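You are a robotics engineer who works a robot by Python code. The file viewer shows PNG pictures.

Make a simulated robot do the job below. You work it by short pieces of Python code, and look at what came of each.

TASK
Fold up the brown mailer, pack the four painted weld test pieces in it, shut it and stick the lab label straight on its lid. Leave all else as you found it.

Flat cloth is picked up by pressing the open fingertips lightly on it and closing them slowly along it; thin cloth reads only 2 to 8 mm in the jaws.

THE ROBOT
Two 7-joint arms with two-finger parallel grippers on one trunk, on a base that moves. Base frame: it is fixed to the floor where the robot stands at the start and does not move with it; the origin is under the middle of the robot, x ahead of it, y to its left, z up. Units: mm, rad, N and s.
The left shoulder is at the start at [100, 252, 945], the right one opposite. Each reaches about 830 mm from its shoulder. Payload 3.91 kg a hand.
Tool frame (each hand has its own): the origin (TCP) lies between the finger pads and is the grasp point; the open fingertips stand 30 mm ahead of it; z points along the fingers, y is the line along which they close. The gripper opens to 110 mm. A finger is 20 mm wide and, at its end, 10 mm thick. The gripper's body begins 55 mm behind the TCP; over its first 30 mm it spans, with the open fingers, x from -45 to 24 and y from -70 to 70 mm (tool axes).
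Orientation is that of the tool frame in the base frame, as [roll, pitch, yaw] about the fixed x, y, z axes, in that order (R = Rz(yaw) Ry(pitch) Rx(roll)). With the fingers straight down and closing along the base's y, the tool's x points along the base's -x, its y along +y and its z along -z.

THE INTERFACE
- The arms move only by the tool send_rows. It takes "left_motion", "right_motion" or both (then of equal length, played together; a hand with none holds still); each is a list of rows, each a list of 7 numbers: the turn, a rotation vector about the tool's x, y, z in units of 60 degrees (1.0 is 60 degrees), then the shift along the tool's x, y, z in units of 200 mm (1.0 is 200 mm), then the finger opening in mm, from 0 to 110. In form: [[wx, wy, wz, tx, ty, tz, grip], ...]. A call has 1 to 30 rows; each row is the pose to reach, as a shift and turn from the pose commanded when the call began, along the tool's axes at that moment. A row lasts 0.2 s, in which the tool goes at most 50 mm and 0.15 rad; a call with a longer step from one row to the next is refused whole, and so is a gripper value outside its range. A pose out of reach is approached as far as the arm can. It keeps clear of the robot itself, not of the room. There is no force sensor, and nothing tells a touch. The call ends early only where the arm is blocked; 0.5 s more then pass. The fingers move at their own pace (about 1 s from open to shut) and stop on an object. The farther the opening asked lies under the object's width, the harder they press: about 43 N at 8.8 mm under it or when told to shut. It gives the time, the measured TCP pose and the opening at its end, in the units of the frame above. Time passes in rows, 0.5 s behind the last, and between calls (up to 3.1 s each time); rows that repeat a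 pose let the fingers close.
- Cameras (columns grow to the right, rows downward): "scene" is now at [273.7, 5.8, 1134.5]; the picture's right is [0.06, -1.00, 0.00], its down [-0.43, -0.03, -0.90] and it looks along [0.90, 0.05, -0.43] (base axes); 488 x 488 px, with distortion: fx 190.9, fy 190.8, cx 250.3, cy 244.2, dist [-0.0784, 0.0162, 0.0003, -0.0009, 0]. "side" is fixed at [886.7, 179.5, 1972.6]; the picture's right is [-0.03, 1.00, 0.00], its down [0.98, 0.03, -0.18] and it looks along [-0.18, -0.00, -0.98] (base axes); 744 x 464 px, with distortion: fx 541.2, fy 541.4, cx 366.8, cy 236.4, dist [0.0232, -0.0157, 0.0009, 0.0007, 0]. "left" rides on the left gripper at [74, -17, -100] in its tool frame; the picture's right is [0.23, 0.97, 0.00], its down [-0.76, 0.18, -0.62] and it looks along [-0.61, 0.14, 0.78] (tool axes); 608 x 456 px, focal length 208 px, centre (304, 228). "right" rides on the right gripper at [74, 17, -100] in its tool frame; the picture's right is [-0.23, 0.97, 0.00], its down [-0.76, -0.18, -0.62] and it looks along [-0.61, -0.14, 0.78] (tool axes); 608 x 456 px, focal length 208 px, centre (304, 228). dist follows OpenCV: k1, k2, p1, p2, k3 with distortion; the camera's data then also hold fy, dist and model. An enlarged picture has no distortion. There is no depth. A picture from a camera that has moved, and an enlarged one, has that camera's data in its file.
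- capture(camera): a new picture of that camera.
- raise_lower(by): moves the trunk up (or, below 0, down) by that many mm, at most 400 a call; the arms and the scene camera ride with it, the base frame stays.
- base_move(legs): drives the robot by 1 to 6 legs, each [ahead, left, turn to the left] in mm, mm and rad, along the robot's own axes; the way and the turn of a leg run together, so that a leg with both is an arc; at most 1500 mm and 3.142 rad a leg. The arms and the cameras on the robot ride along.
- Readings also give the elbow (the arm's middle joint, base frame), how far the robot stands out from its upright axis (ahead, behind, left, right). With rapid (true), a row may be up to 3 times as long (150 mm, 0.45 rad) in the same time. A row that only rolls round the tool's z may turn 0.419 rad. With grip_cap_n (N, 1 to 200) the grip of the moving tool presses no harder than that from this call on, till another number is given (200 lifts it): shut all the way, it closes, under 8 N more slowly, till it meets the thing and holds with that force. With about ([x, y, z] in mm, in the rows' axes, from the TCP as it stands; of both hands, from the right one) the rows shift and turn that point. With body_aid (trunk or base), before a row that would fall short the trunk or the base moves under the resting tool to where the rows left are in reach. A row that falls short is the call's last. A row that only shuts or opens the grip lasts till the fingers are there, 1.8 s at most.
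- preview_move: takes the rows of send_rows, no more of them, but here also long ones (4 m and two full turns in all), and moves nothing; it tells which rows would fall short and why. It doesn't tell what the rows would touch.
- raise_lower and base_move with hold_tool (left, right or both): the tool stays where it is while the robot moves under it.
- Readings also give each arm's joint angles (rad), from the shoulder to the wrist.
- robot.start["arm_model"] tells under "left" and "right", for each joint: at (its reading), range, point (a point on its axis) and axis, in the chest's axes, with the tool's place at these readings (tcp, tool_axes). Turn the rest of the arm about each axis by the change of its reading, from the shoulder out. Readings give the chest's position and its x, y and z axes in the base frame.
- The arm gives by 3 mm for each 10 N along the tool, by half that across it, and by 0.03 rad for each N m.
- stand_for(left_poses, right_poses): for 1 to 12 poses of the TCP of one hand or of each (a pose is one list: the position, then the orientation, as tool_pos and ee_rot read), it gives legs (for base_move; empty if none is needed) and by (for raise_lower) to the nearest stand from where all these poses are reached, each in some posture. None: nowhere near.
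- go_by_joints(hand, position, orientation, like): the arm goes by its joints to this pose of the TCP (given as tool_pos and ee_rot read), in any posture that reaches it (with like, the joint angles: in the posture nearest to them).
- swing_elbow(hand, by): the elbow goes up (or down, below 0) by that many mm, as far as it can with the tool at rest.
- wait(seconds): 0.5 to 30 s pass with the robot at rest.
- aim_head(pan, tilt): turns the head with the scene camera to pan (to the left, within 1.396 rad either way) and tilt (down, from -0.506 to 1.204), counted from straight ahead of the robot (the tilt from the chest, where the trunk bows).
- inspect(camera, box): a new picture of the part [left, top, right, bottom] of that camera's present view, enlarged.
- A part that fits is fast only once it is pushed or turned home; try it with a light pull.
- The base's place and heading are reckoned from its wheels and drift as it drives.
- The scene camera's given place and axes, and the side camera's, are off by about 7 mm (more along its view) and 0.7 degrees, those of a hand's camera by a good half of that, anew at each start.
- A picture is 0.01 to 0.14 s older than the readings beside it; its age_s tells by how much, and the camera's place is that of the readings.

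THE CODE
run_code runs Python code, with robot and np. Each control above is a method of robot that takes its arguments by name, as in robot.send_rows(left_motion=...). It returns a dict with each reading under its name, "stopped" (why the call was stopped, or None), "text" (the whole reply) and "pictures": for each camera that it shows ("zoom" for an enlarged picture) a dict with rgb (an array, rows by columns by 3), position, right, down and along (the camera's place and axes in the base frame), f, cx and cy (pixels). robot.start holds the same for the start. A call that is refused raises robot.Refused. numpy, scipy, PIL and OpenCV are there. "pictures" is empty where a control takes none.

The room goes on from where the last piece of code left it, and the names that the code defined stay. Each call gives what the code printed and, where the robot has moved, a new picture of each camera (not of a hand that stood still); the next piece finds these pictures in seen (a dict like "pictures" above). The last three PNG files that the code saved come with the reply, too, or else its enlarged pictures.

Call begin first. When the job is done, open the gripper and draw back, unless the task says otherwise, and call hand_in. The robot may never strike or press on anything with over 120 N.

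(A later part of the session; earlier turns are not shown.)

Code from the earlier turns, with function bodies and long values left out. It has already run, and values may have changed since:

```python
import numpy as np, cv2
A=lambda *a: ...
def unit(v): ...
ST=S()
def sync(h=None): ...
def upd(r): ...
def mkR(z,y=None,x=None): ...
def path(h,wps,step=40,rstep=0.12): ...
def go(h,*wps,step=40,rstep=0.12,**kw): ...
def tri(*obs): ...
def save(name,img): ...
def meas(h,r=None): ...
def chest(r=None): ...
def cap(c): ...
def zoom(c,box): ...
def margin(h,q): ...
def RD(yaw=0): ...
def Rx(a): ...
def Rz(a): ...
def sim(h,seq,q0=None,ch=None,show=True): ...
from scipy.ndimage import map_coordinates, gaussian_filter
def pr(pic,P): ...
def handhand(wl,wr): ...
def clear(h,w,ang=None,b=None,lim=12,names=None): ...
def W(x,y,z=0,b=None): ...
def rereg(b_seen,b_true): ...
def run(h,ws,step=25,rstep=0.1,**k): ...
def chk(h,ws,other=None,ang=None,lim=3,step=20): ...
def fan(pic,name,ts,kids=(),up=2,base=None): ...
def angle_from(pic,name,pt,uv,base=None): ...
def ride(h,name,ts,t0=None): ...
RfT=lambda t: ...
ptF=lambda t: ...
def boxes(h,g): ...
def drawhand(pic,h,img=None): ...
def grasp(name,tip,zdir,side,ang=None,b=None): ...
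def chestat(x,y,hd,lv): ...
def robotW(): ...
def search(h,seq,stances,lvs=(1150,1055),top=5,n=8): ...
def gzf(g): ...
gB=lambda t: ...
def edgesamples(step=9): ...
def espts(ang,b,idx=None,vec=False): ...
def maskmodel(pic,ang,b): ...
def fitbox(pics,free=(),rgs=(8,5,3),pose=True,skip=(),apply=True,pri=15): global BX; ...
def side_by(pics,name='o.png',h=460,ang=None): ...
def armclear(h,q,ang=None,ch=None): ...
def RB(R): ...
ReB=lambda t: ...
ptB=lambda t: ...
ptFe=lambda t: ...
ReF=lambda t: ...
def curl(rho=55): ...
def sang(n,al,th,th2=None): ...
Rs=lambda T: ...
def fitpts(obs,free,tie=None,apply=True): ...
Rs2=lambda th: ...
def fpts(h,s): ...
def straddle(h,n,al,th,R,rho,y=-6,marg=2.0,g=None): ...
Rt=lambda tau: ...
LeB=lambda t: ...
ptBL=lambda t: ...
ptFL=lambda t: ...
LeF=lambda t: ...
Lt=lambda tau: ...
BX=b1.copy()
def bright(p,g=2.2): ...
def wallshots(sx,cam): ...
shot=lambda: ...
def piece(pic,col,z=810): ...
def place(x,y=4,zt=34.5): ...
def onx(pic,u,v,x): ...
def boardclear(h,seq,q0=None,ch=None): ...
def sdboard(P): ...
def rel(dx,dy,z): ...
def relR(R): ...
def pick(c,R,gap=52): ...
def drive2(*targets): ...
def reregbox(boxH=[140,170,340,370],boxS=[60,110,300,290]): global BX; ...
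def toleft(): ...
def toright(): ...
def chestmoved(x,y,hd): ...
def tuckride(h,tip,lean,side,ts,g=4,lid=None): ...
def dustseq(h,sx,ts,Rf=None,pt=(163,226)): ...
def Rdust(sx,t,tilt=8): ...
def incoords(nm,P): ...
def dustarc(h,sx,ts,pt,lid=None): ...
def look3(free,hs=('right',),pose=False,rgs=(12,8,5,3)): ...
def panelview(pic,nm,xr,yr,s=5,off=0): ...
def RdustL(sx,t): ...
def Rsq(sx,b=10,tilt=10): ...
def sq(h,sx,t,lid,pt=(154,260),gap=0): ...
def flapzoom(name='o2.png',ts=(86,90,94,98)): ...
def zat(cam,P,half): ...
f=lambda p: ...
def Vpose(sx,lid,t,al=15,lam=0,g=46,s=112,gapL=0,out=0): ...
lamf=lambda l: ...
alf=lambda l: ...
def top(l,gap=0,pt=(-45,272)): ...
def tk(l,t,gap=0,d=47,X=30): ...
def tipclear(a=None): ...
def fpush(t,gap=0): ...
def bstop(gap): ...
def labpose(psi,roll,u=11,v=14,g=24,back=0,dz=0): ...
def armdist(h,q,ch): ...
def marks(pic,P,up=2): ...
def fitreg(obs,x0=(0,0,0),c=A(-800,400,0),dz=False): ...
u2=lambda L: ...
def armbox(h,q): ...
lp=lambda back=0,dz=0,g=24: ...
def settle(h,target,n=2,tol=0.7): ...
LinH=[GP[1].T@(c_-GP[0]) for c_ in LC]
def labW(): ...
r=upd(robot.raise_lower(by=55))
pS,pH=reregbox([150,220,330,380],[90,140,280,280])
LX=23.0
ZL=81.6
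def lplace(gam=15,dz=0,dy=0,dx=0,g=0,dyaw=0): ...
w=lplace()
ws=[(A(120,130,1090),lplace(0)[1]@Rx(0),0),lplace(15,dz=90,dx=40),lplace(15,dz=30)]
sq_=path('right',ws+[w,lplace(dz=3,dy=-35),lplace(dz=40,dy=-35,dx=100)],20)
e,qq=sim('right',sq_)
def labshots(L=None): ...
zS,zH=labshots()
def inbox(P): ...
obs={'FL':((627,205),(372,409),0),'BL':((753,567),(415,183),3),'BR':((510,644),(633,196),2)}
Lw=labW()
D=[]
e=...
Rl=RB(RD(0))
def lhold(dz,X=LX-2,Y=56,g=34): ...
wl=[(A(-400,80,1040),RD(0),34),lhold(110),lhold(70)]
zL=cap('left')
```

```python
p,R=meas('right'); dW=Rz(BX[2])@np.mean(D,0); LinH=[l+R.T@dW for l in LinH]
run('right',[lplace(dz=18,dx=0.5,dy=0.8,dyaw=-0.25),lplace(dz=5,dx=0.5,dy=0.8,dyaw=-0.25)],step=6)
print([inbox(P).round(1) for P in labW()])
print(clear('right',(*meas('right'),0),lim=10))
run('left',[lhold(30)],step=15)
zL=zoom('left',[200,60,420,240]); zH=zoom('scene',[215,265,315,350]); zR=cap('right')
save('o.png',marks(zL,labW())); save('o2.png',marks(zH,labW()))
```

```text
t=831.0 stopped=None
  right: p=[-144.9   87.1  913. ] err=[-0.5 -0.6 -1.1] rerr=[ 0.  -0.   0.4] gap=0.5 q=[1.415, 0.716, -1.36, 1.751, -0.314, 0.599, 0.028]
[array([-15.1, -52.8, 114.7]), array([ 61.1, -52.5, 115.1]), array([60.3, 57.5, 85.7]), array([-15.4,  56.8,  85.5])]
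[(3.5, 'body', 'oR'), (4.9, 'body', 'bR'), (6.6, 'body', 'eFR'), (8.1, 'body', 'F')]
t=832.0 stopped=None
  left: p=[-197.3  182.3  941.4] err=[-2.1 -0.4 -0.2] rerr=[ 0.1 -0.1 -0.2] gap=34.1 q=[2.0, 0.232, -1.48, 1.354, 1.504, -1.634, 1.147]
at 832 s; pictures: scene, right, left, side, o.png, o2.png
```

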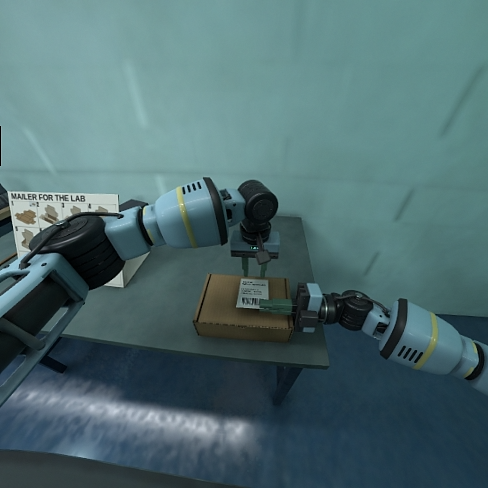

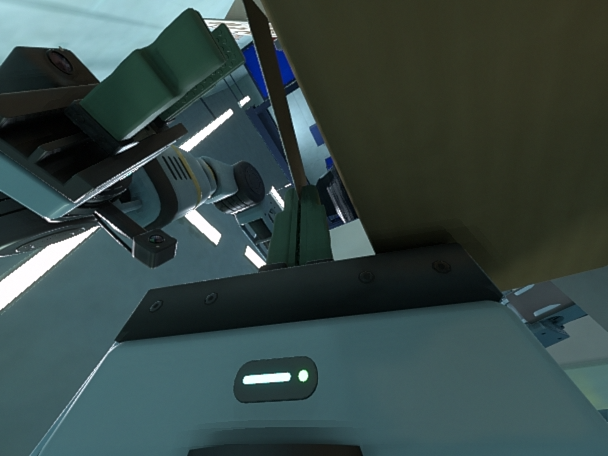

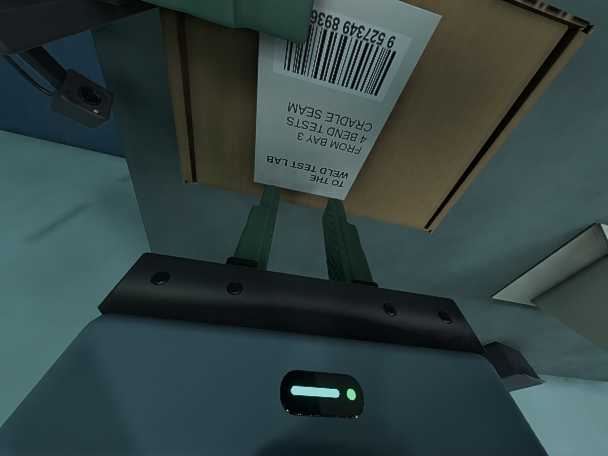

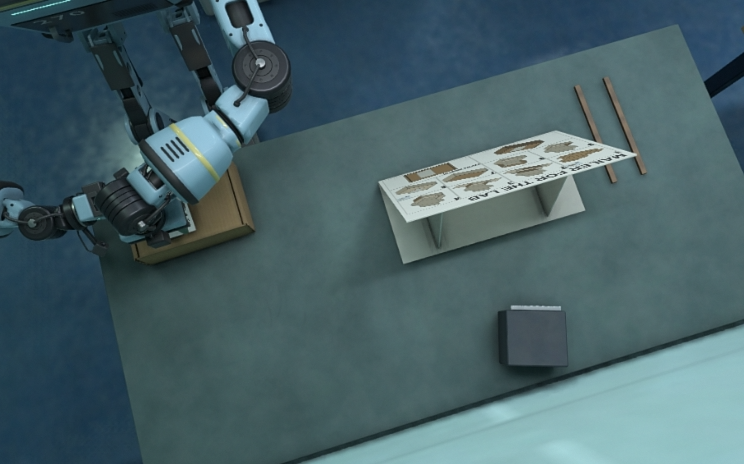

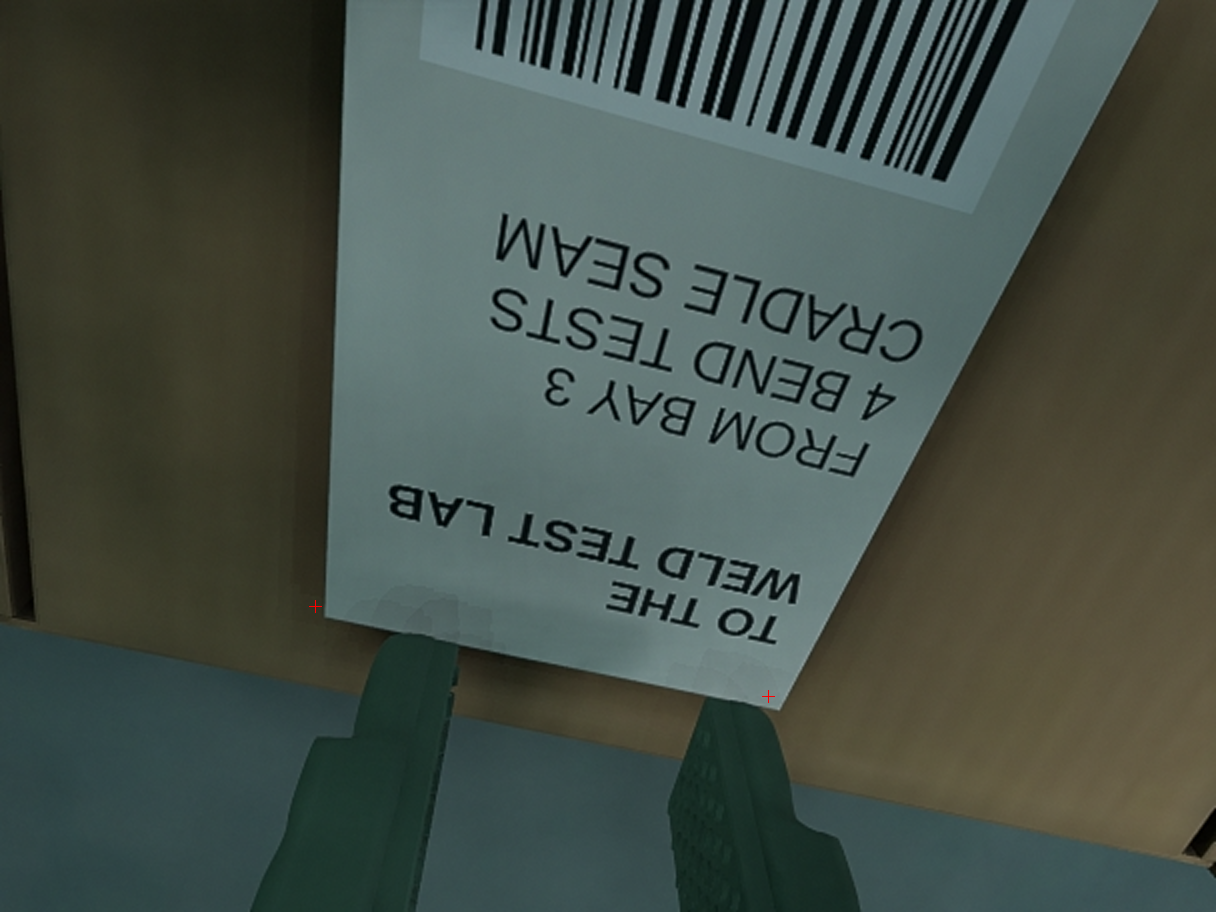

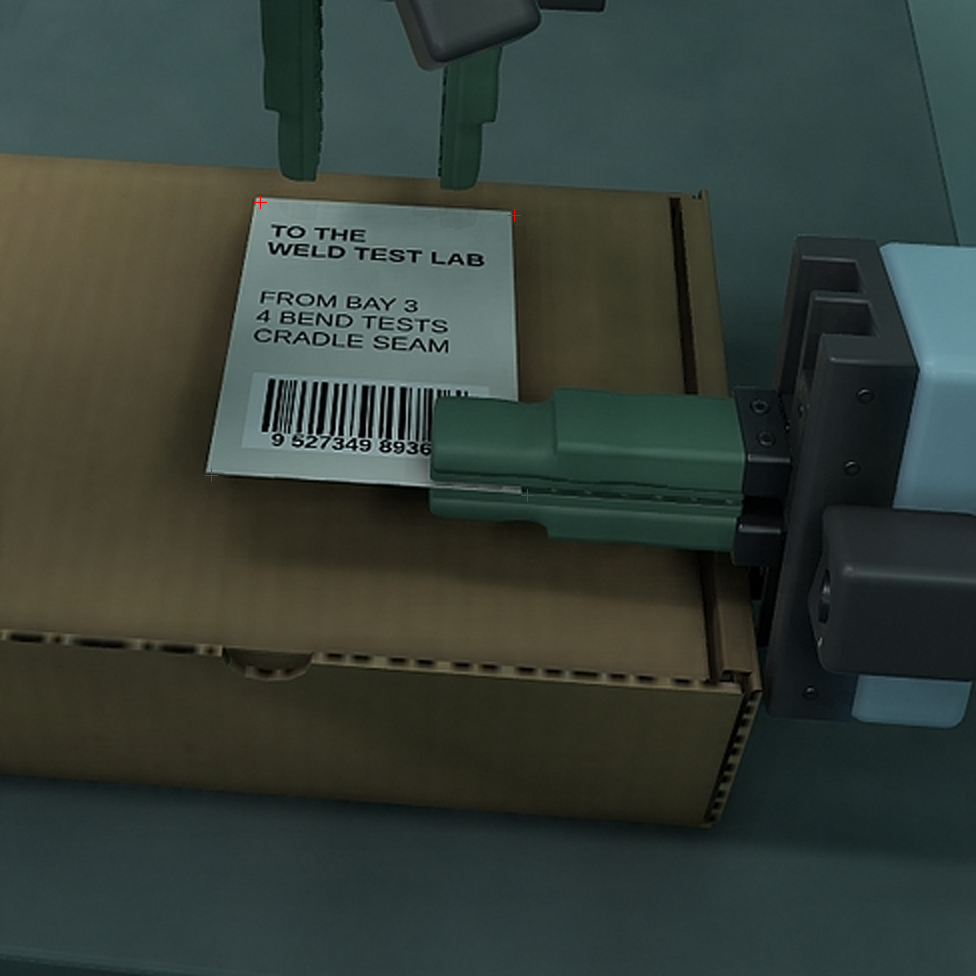

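```python
run('right',[lplace(dz=2.5,dx=1.2,dy=0.3,dyaw=-0.45),lplace(dz=0,dx=1.2,dy=0.3,dyaw=-0.45)],step=3)
print([inbox(P).round(1) for P in labW()])
run('left',[lhold(10,X=LX+0.5,Y=56.5),lhold(4,X=LX+0.5,Y=56.5),lhold(0,X=LX+0.5,Y=56.5)],step=5)
print(inbox(meas('left')[0]).round(1))
zL=zoom('left',[180,60,440,260]); zH=zoom('scene',[215,265,315,350]); zR=zoom('right',[200,0,400,200])
save('o.png',marks(zL,labW())); save('o2.png',marks(zH,labW())); save('m.png',zR['rgb'])
```

```text
t=833.0 stopped=None
  right: p=[-145.4   86.8  908.6] err=[-1.3 -0.2 -0.5] rerr=[ 0.  -0.1 -0.2] gap=0.5 q=[1.398, 0.714, -1.358, 1.747, -0.316, 0.593, 0.014]
[array([-15.8, -52. , 110.3]), array([ 60.4, -52.6, 110.7]), array([61. , 57.4, 81.3]), array([-14.7,  57.6,  81. ])]
t=834.9 stopped=None
  left: p=[-194.8  183.6  913.2] err=[-2.1  0.3  1.6] rerr=[ 0.1 -0.1 -0.2] gap=34.1 q=[1.957, 0.227, -1.497, 1.342, 1.466, -1.595, 1.141]
[ 21.5  56.9 113.2]
at 835 s; pictures: scene, right, left, side, o.png, o2.png, m.png
```

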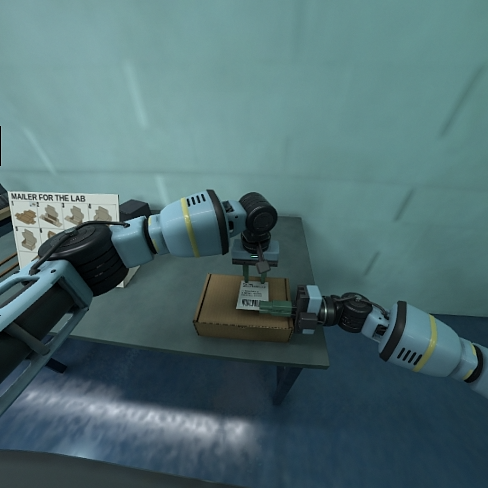

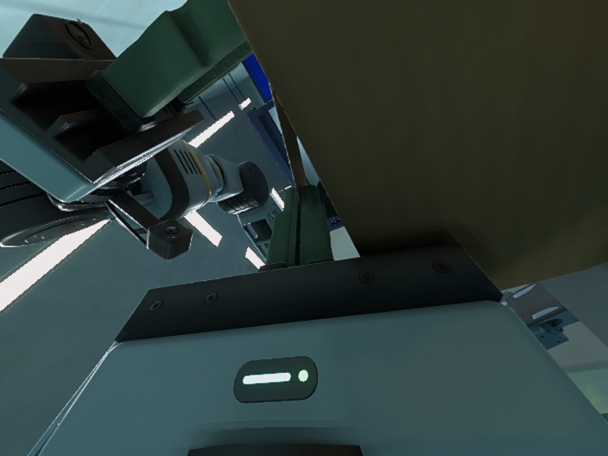

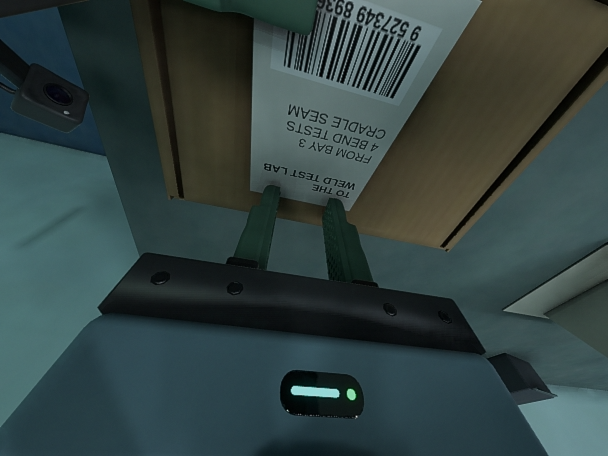

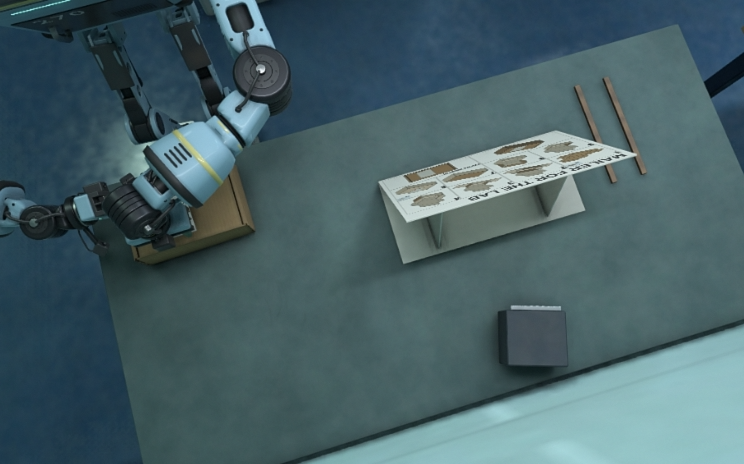

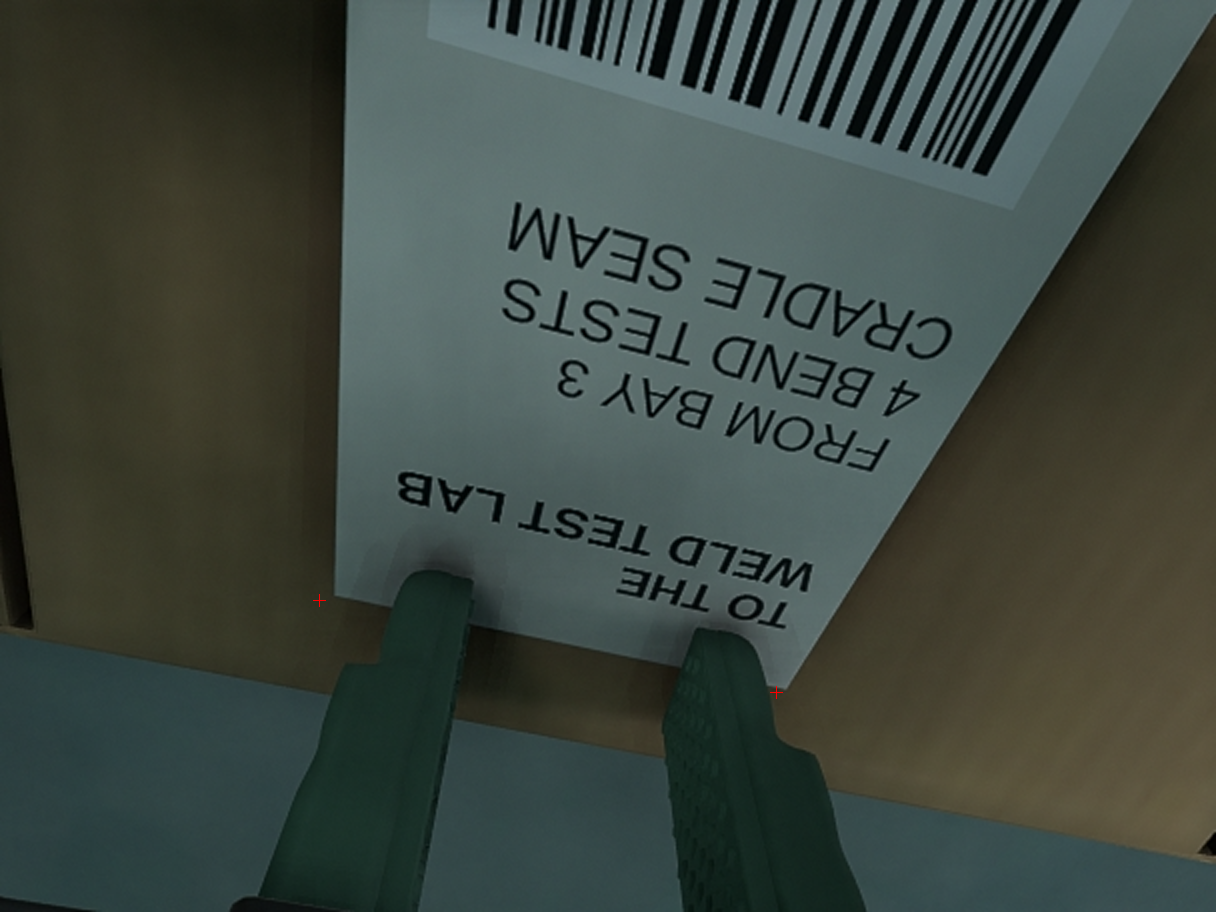

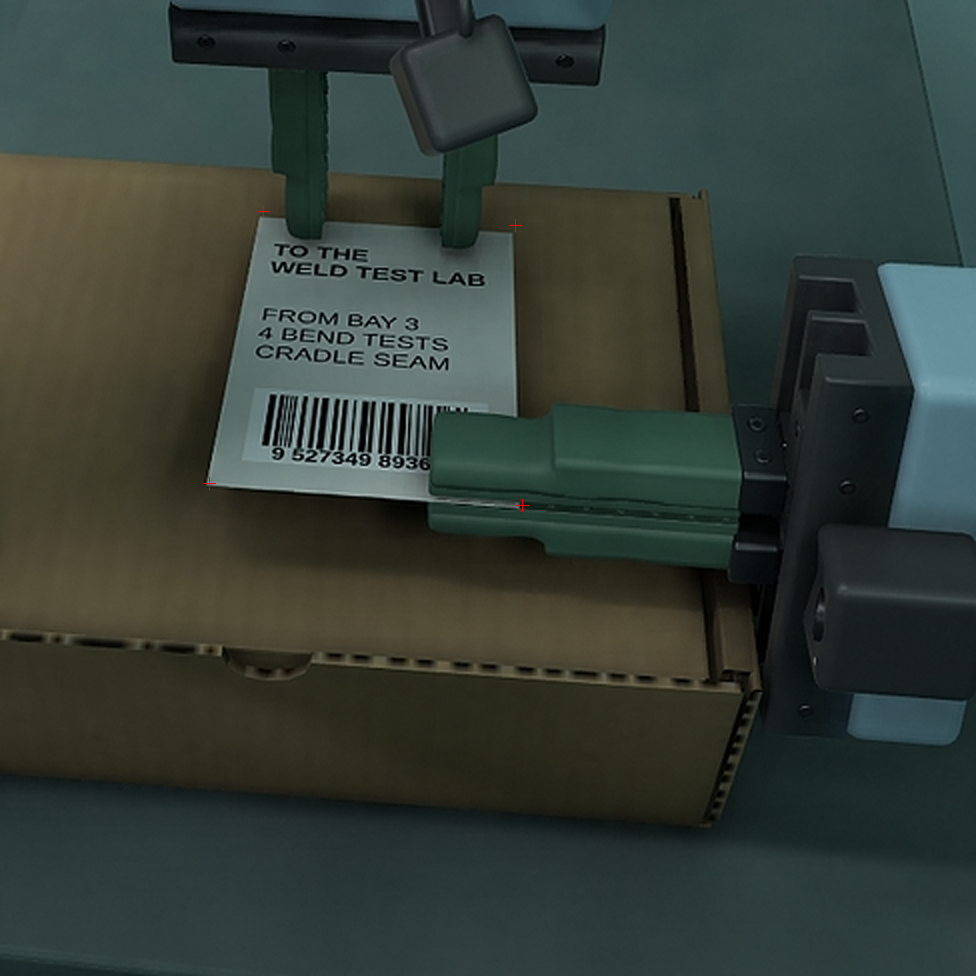

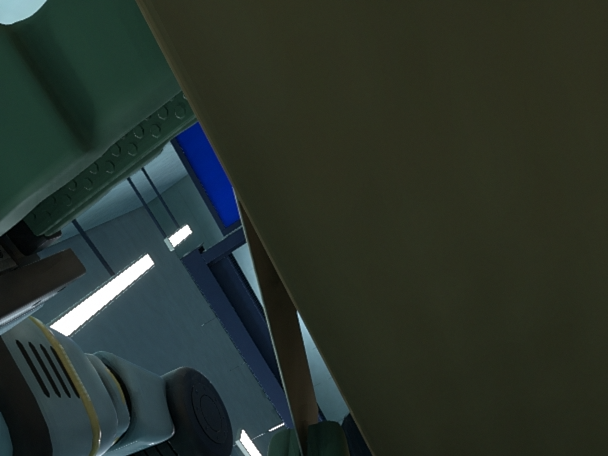

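```python
run('left',[lhold(-1.5,X=LX+0.5,Y=56.5)],step=5)
k=dict(dx=1.5,dyaw=-0.45)
go('right',(*lplace(dz=1,dy=0.3,**k)[:2],6,2),(*lplace(dz=2,dy=0.3,**k)[:2],10,2))
zH=zoom('scene',[215,265,315,350]); save('m.png',zH['rgb'])
run('right',[lplace(dz=2,dy=-8,g=10,**k),lplace(dz=2,dy=-16,g=10,**k),lplace(dz=2,dy=-32,g=10,dx=3,dyaw=-0.45)],step=4)
zL=cap('left'); zH=zoom('scene',[215,265,315,350])
TG=[W(21+a,0.4+b,ZL) for a,b in ((-38,-57),(38,-57),(38,57),(-38,57))]
save('o.png',marks(zL,TG)); save('o2.png',marks(zH,TG))
```

```text
t=835.3 stopped=None
  left: p=[-194.8  183.7  913.1] err=[-2.   0.4  3. ] rerr=[ 0.1 -0.1 -0.2] gap=34.1 q=[1.957, 0.225, -1.497, 1.34, 1.466, -1.595, 1.14]
t=836.9 stopped=None
  right: p=[-143.3   86.   911.7] err=[ 0.5 -1.   0.6] rerr=[-0.  -0.1 -0. ] gap=10.0 q=[1.403, 0.717, -1.358, 1.752, -0.316, 0.59, 0.021]
t=839.2 stopped=None
  right: p=[-141.3   54.7  911.6] err=[ 0.1 -0.1  0.5] rerr=[-0.  -0.1 -0. ] gap=10.0 q=[1.365, 0.773, -1.363, 1.876, -0.33, 0.522, 0.012]
at 839 s; pictures: scene, right, side, m.png, o.png, o2.png
```

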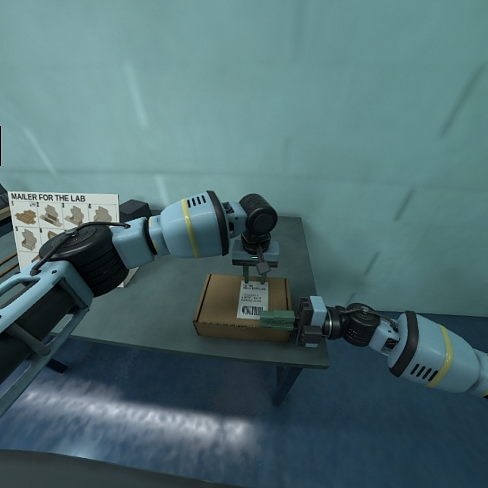

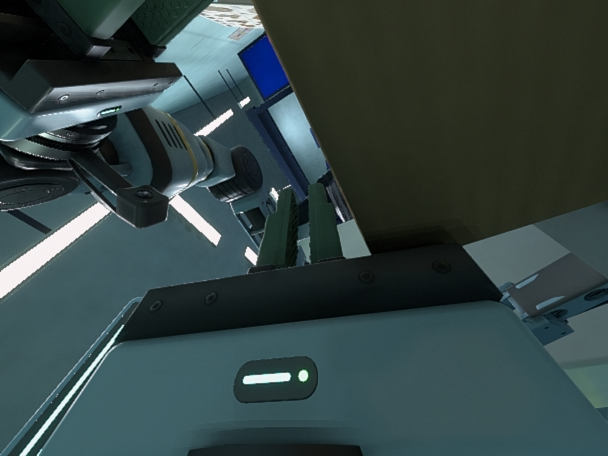

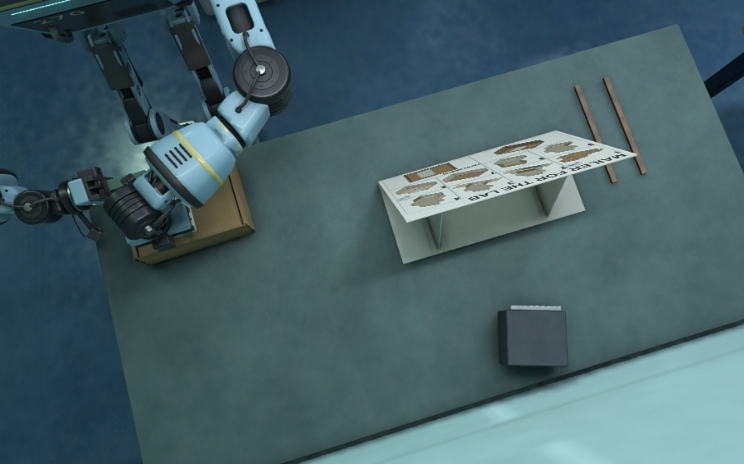

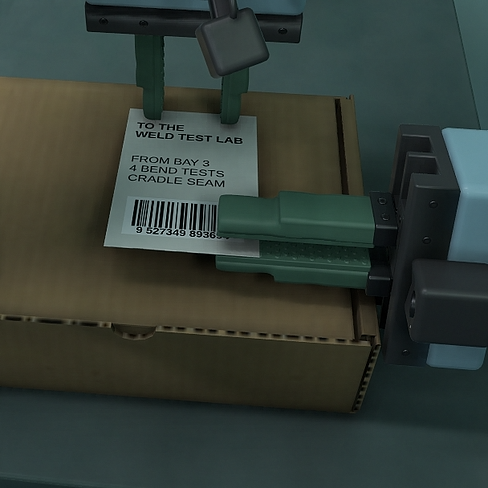

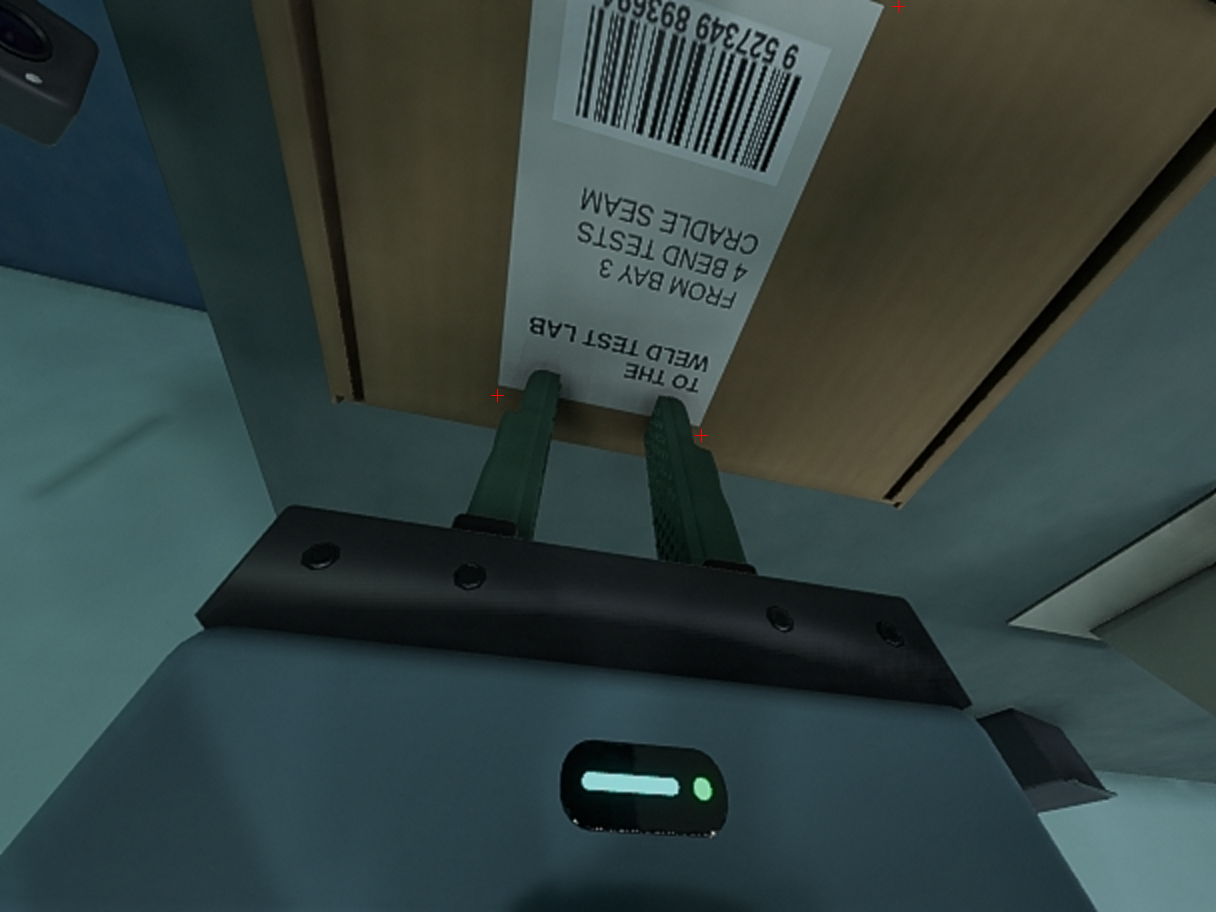

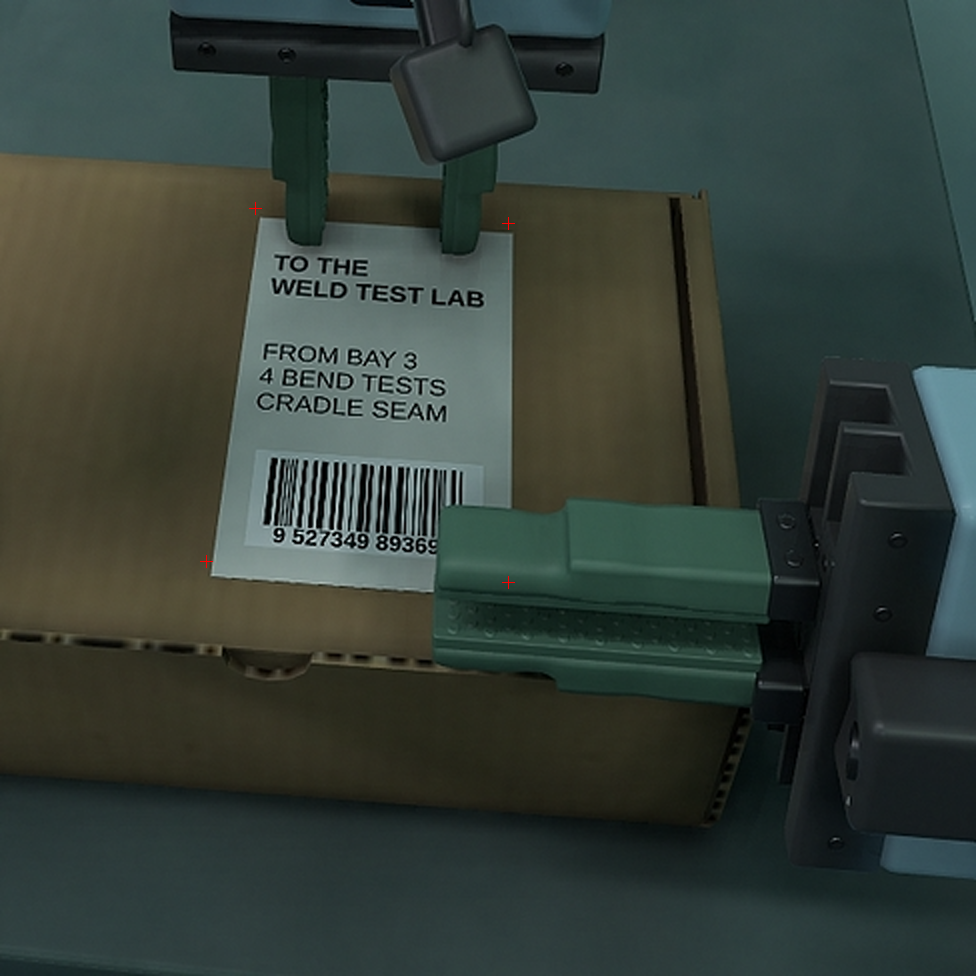

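```python
p,R=ST.cmd['right']
run('right',[(p+A(15,-5,8),R,10),(p+A(110,0,70),R,10)],step=20)
run('left',[lhold(6,X=LX+0.5,Y=56.5),lhold(60,X=LX+0.5,Y=56.5),(A(-400,110,1030),RD(0),34)],step=20)
def measlabel(show=True):
    zS=zoom('side',[100,140,280,280]); zH=zoom('scene',[190,250,310,370]); out=[]
    for pic in (zS,zH):
        s=4; xs=np.arange(-130,130,1/s); ys=np.arange(90,-90,-1/s); X,Y=np.meshgrid(xs,ys)
        P=np.c_[X.ravel(),Y.ravel(),np.full(X.size,ZL-0.5)]@Rz(BX[2]).T+A(BX[0],BX[1],800)
        uv=pr(pic,P).reshape(*X.shape,2).astype(np.float32); im=cv2.remap(pic['rgb'],uv[...,0],uv[...,1],cv2.INTER_CUBIC); out.append(im)
        f=im.astype(float); m=((f[...,2]>f[...,0]*0.92)&(f.sum(2)>250)&(np.abs(X)<100)&(np.abs(Y)<70)).astype(np.uint8)
        cs,_=cv2.findContours(m,cv2.RETR_EXTERNAL,cv2.CHAIN_APPROX_NONE); (cx,cy),(w_,h_),a=cv2.minAreaRect(max(cs,key=cv2.contourArea))
        print('centre',round(-130+cx/s,1),round(90-cy/s,1),'size',round(w_/s,1),round(h_/s,1),'angle',round(((a+45)%90)-45,2))
    if show: save('o.png',np.vstack(out))
    return zS,zH
zS,zH=measlabel(); fitbox([zS,zH],('B','F'),rgs=(6,4,3),apply=False)
```

```text
t=841.1 stopped=None
  right: p=[-32.3  53.4 982.2] err=[-0.9 -1.4  1.1] rerr=[-0.  -0.1 -0. ] gap=10.0 q=[1.436, 1.086, -1.276, 1.983, -0.223, 0.726, 0.08]
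t=844.8 stopped=None
  left: p=[-401.6  109.6 1030.6] err=[-1.6 -0.4  0.6] rerr=[ 0.3 -0.1 -0. ] gap=34.1 q=[2.094, 0.855, -1.347, 1.876, 1.676, -1.803, 1.038]
centre 21.3 -0.0 size 76.5 113.5 angle 0.4
centre 22.1 -3.0 size 115.0 75.7 angle 0.0
box [-214.4  125.8    1.7] {'B': (91.3, 0.2), 'F': (89.8, 0.2)} n [107, 175] med 0.42
at 845 s; pictures: scene, right, left, side, o.png
```

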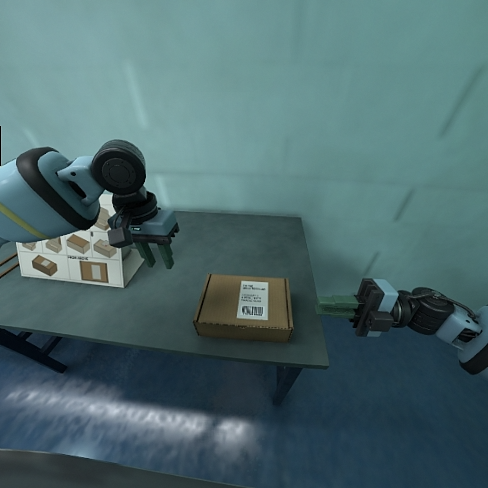

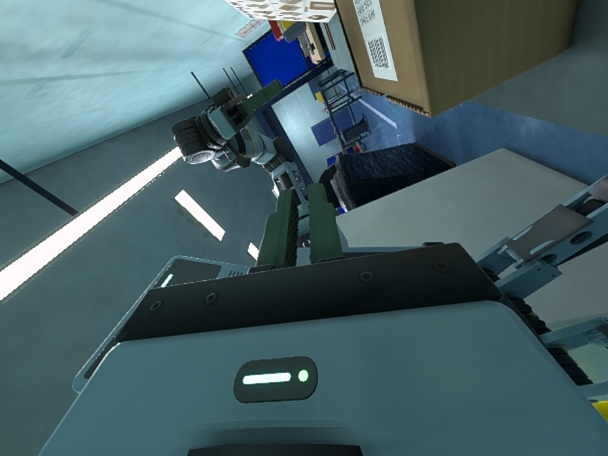

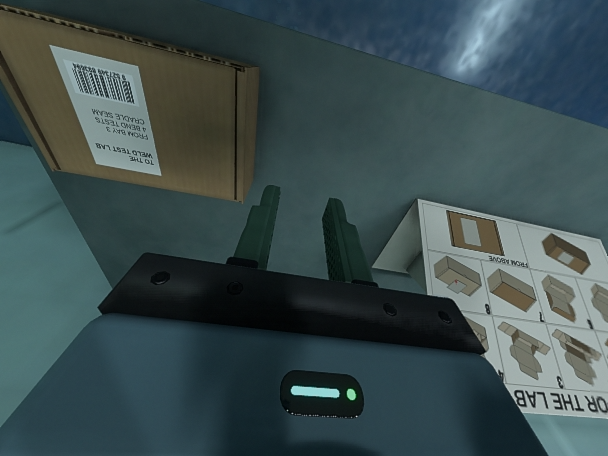

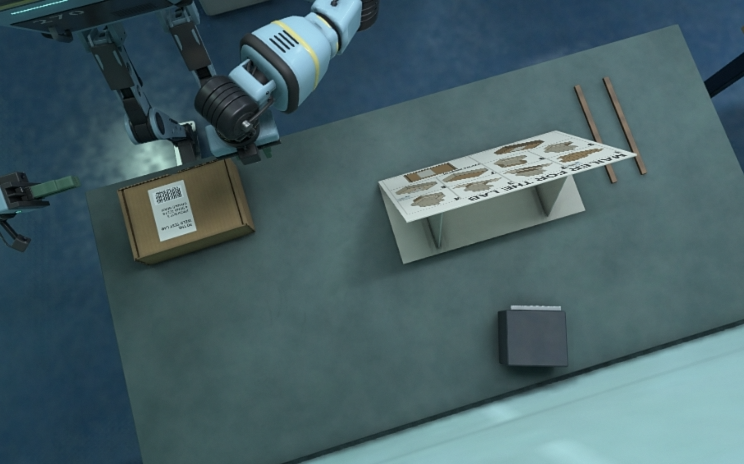

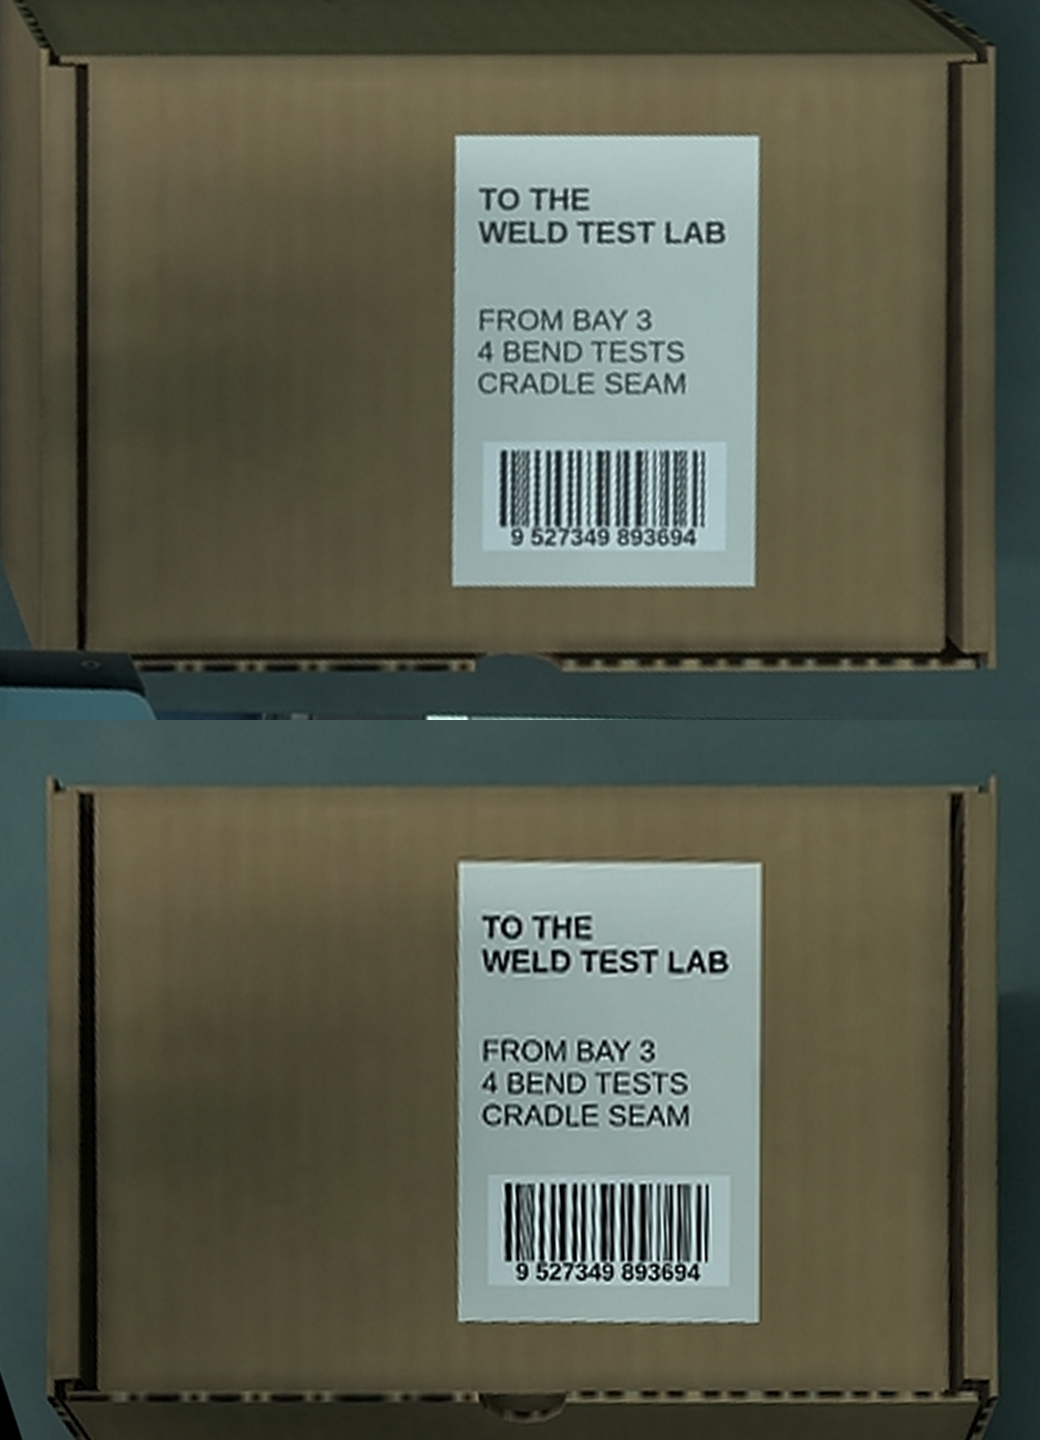

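```python
def labcorners(pic,P0):
    # refine the four corners by fitting lines to the white/brown edges
    f=pic['rgb'].astype(float); val=f[...,2]-0.5*f[...,0]; uv=pr(pic,A(P0)); lines=[]
    for i in range(4):
        a,b=uv[i],uv[(i+1)%4]; t=unit(b-a); n=A(t[1],-t[0]); n*=np.sign(n@((a+b)/2-uv.mean(0))); pts=[]
        for k in np.linspace(0.12,0.88,25):
            c=a+(b-a)*k; s=np.arange(-7,7,0.2); q=c+s[:,None]*n; v=map_coordinates(val,[q[:,1],q[:,0]],order=1)
            g=v[:-6]-v[6:]; pts.append(c+n*s[g.argmax()+3])
        vx,vy,x0,y0=cv2.fitLine(np.float32(pts),cv2.DIST_HUBER,0,0.01,0.01).ravel(); lines.append(np.cross([x0,y0,1],[x0+vx,y0+vy,1]))
    return [(lambda h:h[:2]/h[2])(np.cross(lines[i-1],lines[i])) for i in range(4)]
def lab3d(zS,zH):
    P0=[W(21.5+a,-1+b,79) for a,b in ((-38,-57),(38,-57),(38,57),(-38,57))]
    cs,chh=labcorners(zS,P0),labcorners(zH,P0); Q=A([inbox(tri((zS,*a),(zH,*b))[0]) for a,b in zip(cs,chh)])
    d=(Q[2]+Q[3]-Q[0]-Q[1]); print(Q.round(1),'centre',Q.mean(0).round(1),'skew',round(np.degrees(np.arctan2(-d[0],d[1])),2),'slope',round(np.degrees(np.arctan2(d[2],d[1])),2)); return Q
Q0=lab3d(zS,zH)
a=zoom('left',[170,30,290,120]); save('o2.png',np.clip(a['rgb'].astype(float)*1.6,0,255))
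```

```text
[[-16.1 -58.   76.9]
 [ 59.9 -58.1  76.7]
 [ 60.2  55.8  79.5]
 [-15.7  55.8  79.6]] centre [22.1 -1.1 78.2] skew -0.18 slope 1.36
at 845 s; pictures: o2.png
```

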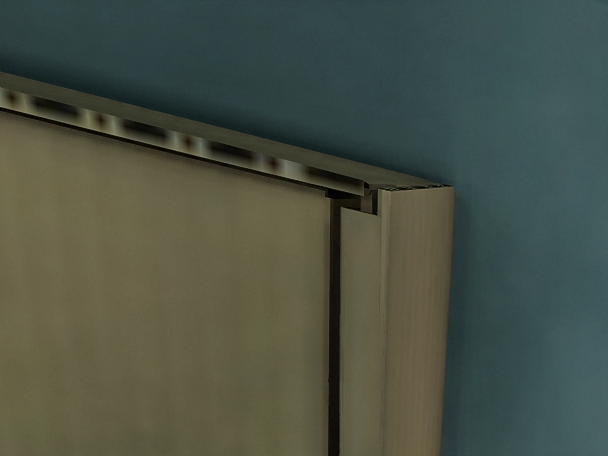

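```python
def lpress(Y,dz,g,X=22.5): return (W(X,Y,79.2+0.0237*Y+30+dz),Rl,g)
run('left',[lpress(46,70,44),lpress(46,12,44)],step=25)
for g,Ys in ((44,(46,23,0,-23,-47)),(0,(-47,-23,0,23,46))):
    for Y in Ys:
        if ST.grip['left']!=g: go('left',lpress(Y,12,g),quiet=True)
        go('left',lpress(Y,10,g),lpress(Y,2,g),lpress(Y,-1.5,g),(*lpress(Y,-4.5,g),1),(*lpress(Y,-4.5,g),3),step=15,quiet=True)
        e=meas('left')[0]-ST.cmd['left'][0]; print(g,Y,'err',e.round(1),'tip z',round(inbox(meas('left')[0])[2]-30,1))
        go('left',lpress(Y,2,g),lpress(Y,10,g),step=15,quiet=True)
run('left',[lpress(46,70,0),(A(-400,110,1030),RD(0),0)],step=25)
zS,zH=measlabel(); fitbox([zS,zH],('B','F'),rgs=(6,4,3)); Q1=lab3d(zS,zH)
```

```text
t=847.8 stopped=None
  left: p=[-195.8  172.5  920.3] err=[-2.4 -0.2 -2. ] rerr=[-0.   0.1  0.1] gap=44.1 q=[1.97, 0.248, -1.494, 1.405, 1.48, -1.613, 1.183]
44 46 err [-2.6 -0.5  3.5] tip z 79.3
44 23 err [-2.4  0.2  3.2] tip z 78.4
44 0 err [-3.1  0.8  4.5] tip z 79.2
44 -23 err [-0.5  1.   3.9] tip z 78.1
44 -47 err [-2.1  1.   4.1] tip z 77.7
0 -47 err [-1.6  0.4  3.3] tip z 76.9
0 -23 err [-1.   0.6  3.4] tip z 77.6
0 0 err [-2.7  0.   3. ] tip z 77.7
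0 23 err [-2.3  2.1  3.5] tip z 78.7
0 46 err [-2.2  0.   2.5] tip z 78.3
t=876.0 stopped=None
  left: p=[-403.5  109.  1028.8] err=[-3.5 -1.  -1.2] rerr=[ 0.2 -0.   0.1] gap=0.0 q=[2.086, 0.855, -1.342, 1.876, 1.667, -1.805, 1.038]
centre 21.1 0.1 size 76.4 113.3 angle 0.54
centre 22.4 -3.2 size 115.5 75.8 angle 0.0
box [-214.4  125.9    1.6] {'B': (91.4, 0.2), 'F': (89.7, 0.2)} n [112, 176] med 0.37
[[-16.3 -57.7  76.1]
 [ 59.6 -57.9  75.9]
 [ 60.1  55.9  79.4]
 [-15.8  56.1  79.2]] centre [21.9 -0.9 77.7] skew -0.22 slope 1.67
at 876 s; pictures: scene, left, side, o.png
```

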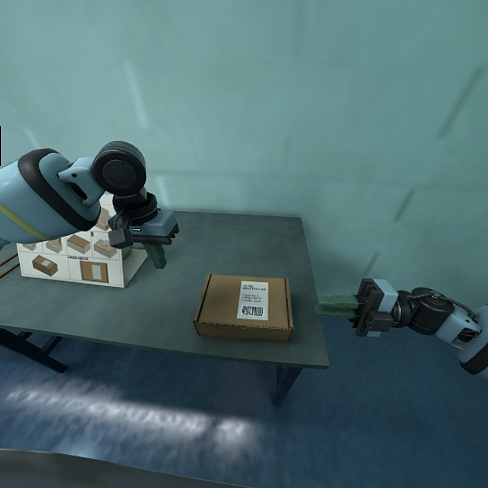

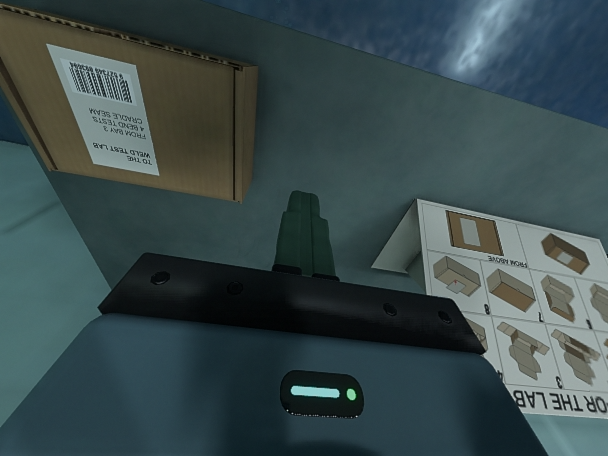

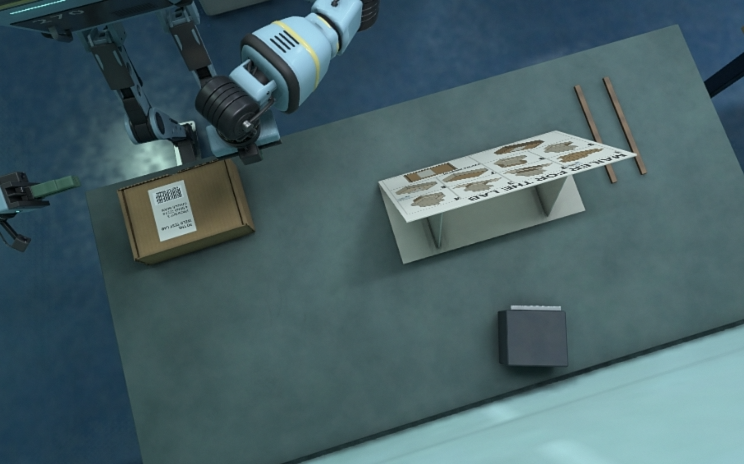

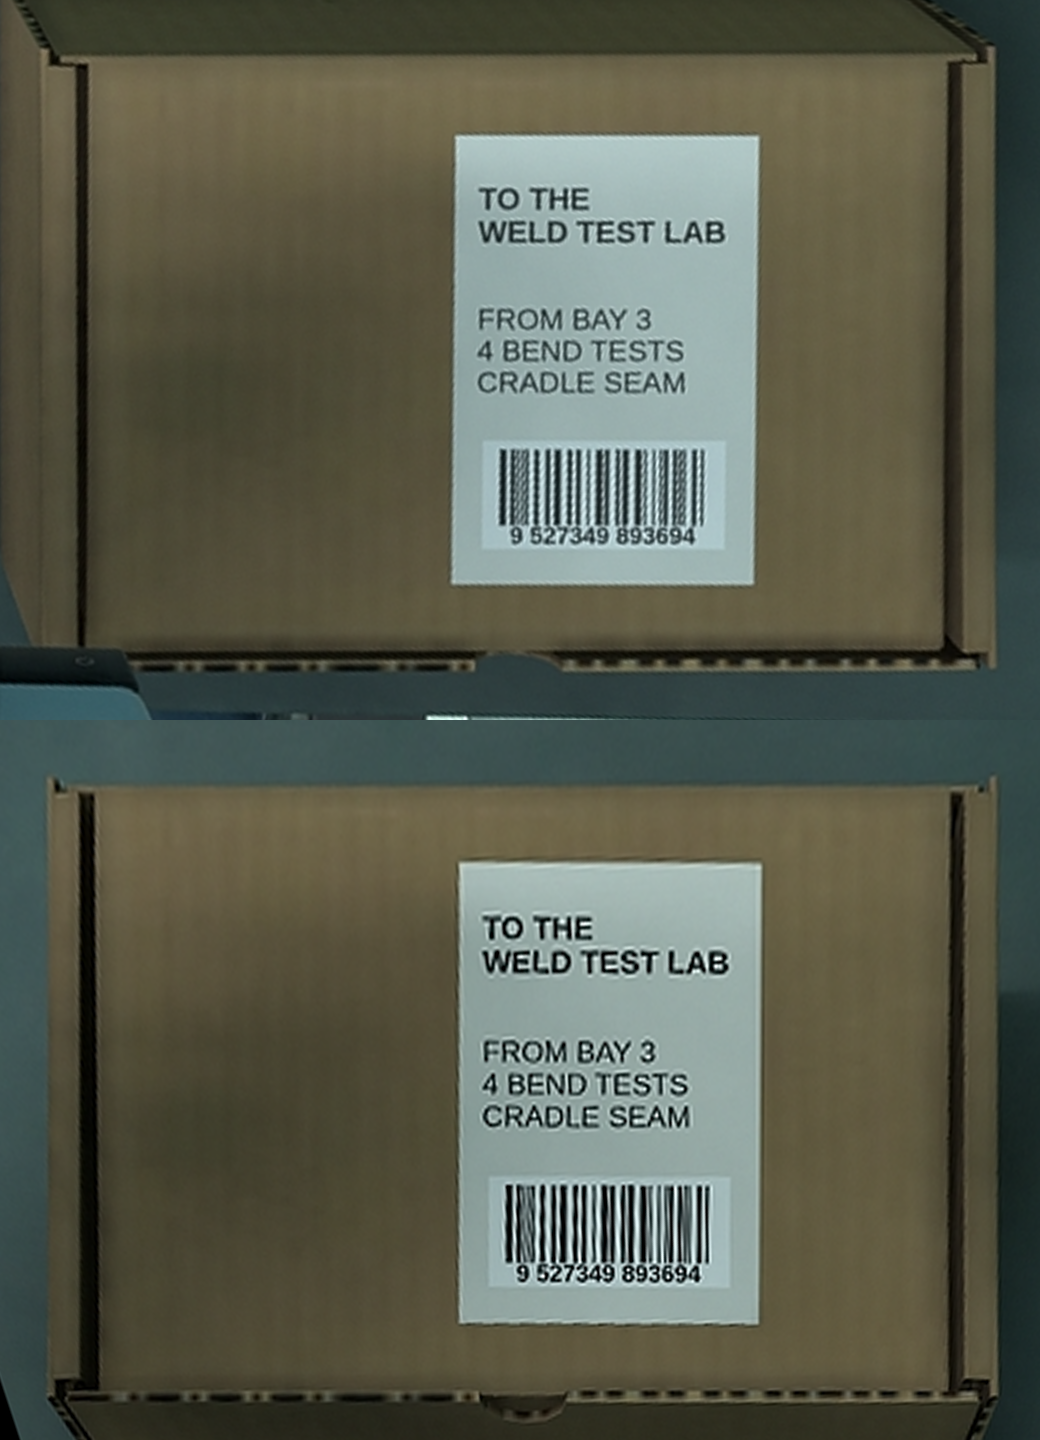

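```python
run('left',[lpress(-5,70,0),lpress(-5,10,0)],step=25)
go('left',lpress(-5,1,0),lpress(-5,-3.5,0),(*lpress(-5,-7,0),1),(*lpress(-5,-7,0),6),step=10)
go('left',(*lpress(-5,-4,0),2),quiet=True)
go('left',lpress(12,-4,0),step=3)
go('left',lpress(12,2,0),lpress(12,12,0),step=6,quiet=True)
run('left',[lpress(12,70,0),(A(-400,110,1030),RD(0),0)],step=25)
zS,zH=measlabel(); fitbox([zS,zH],('B','F'),rgs=(12,6,4,3)); Q2=lab3d(zS,zH)
```

```text
t=878.8 stopped=None
  left: p=[-193.2  122.4  918.1] err=[-1.5  0.9 -1. ] rerr=[-0.1 -0.1 -0. ] gap=0.0 q=[1.958, 0.307, -1.51, 1.625, 1.485, -1.607, 1.346]
t=880.7 stopped=None
  left: p=[-195.3  121.6  907.9] err=[-3.6  0.   5.8] rerr=[ 0.3 -0.1  0.1] gap=0.0 q=[1.941, 0.307, -1.517, 1.627, 1.461, -1.592, 1.347]
t=883.0 stopped=None
  left: p=[-193.7  138.6  908.7] err=[-1.4  0.1  3.2] rerr=[-0.3 -0.2 -0. ] gap=0.0 q=[1.941, 0.29, -1.51, 1.55, 1.47, -1.595, 1.288]
t=887.1 stopped=None
  left: p=[-400.9  108.4 1030.1] err=[-0.9 -1.6  0.1] rerr=[ 0.1  0.  -0. ] gap=0.0 q=[2.093, 0.853, -1.346, 1.878, 1.674, -1.805, 1.042]
centre 20.8 9.1 size 76.4 113.4 angle 0.51
centre 22.0 5.4 size 75.6 115.7 angle 0.28
box [-214.4  126.2    1.7] {'B': (85.1, 0.2), 'F': (89.7, 0.2)} n [166, 180] med 0.46
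[[-16.6 -58.7  80.2]
 [ 58.2 -59.7  83.3]
 [ 59.3  60.9  83. ]
 [-15.7  50.   76. ]] centre [21.3 -1.9 80.6] skew -0.49 slope -1.12
at 887 s; pictures: scene, side, o.png
```

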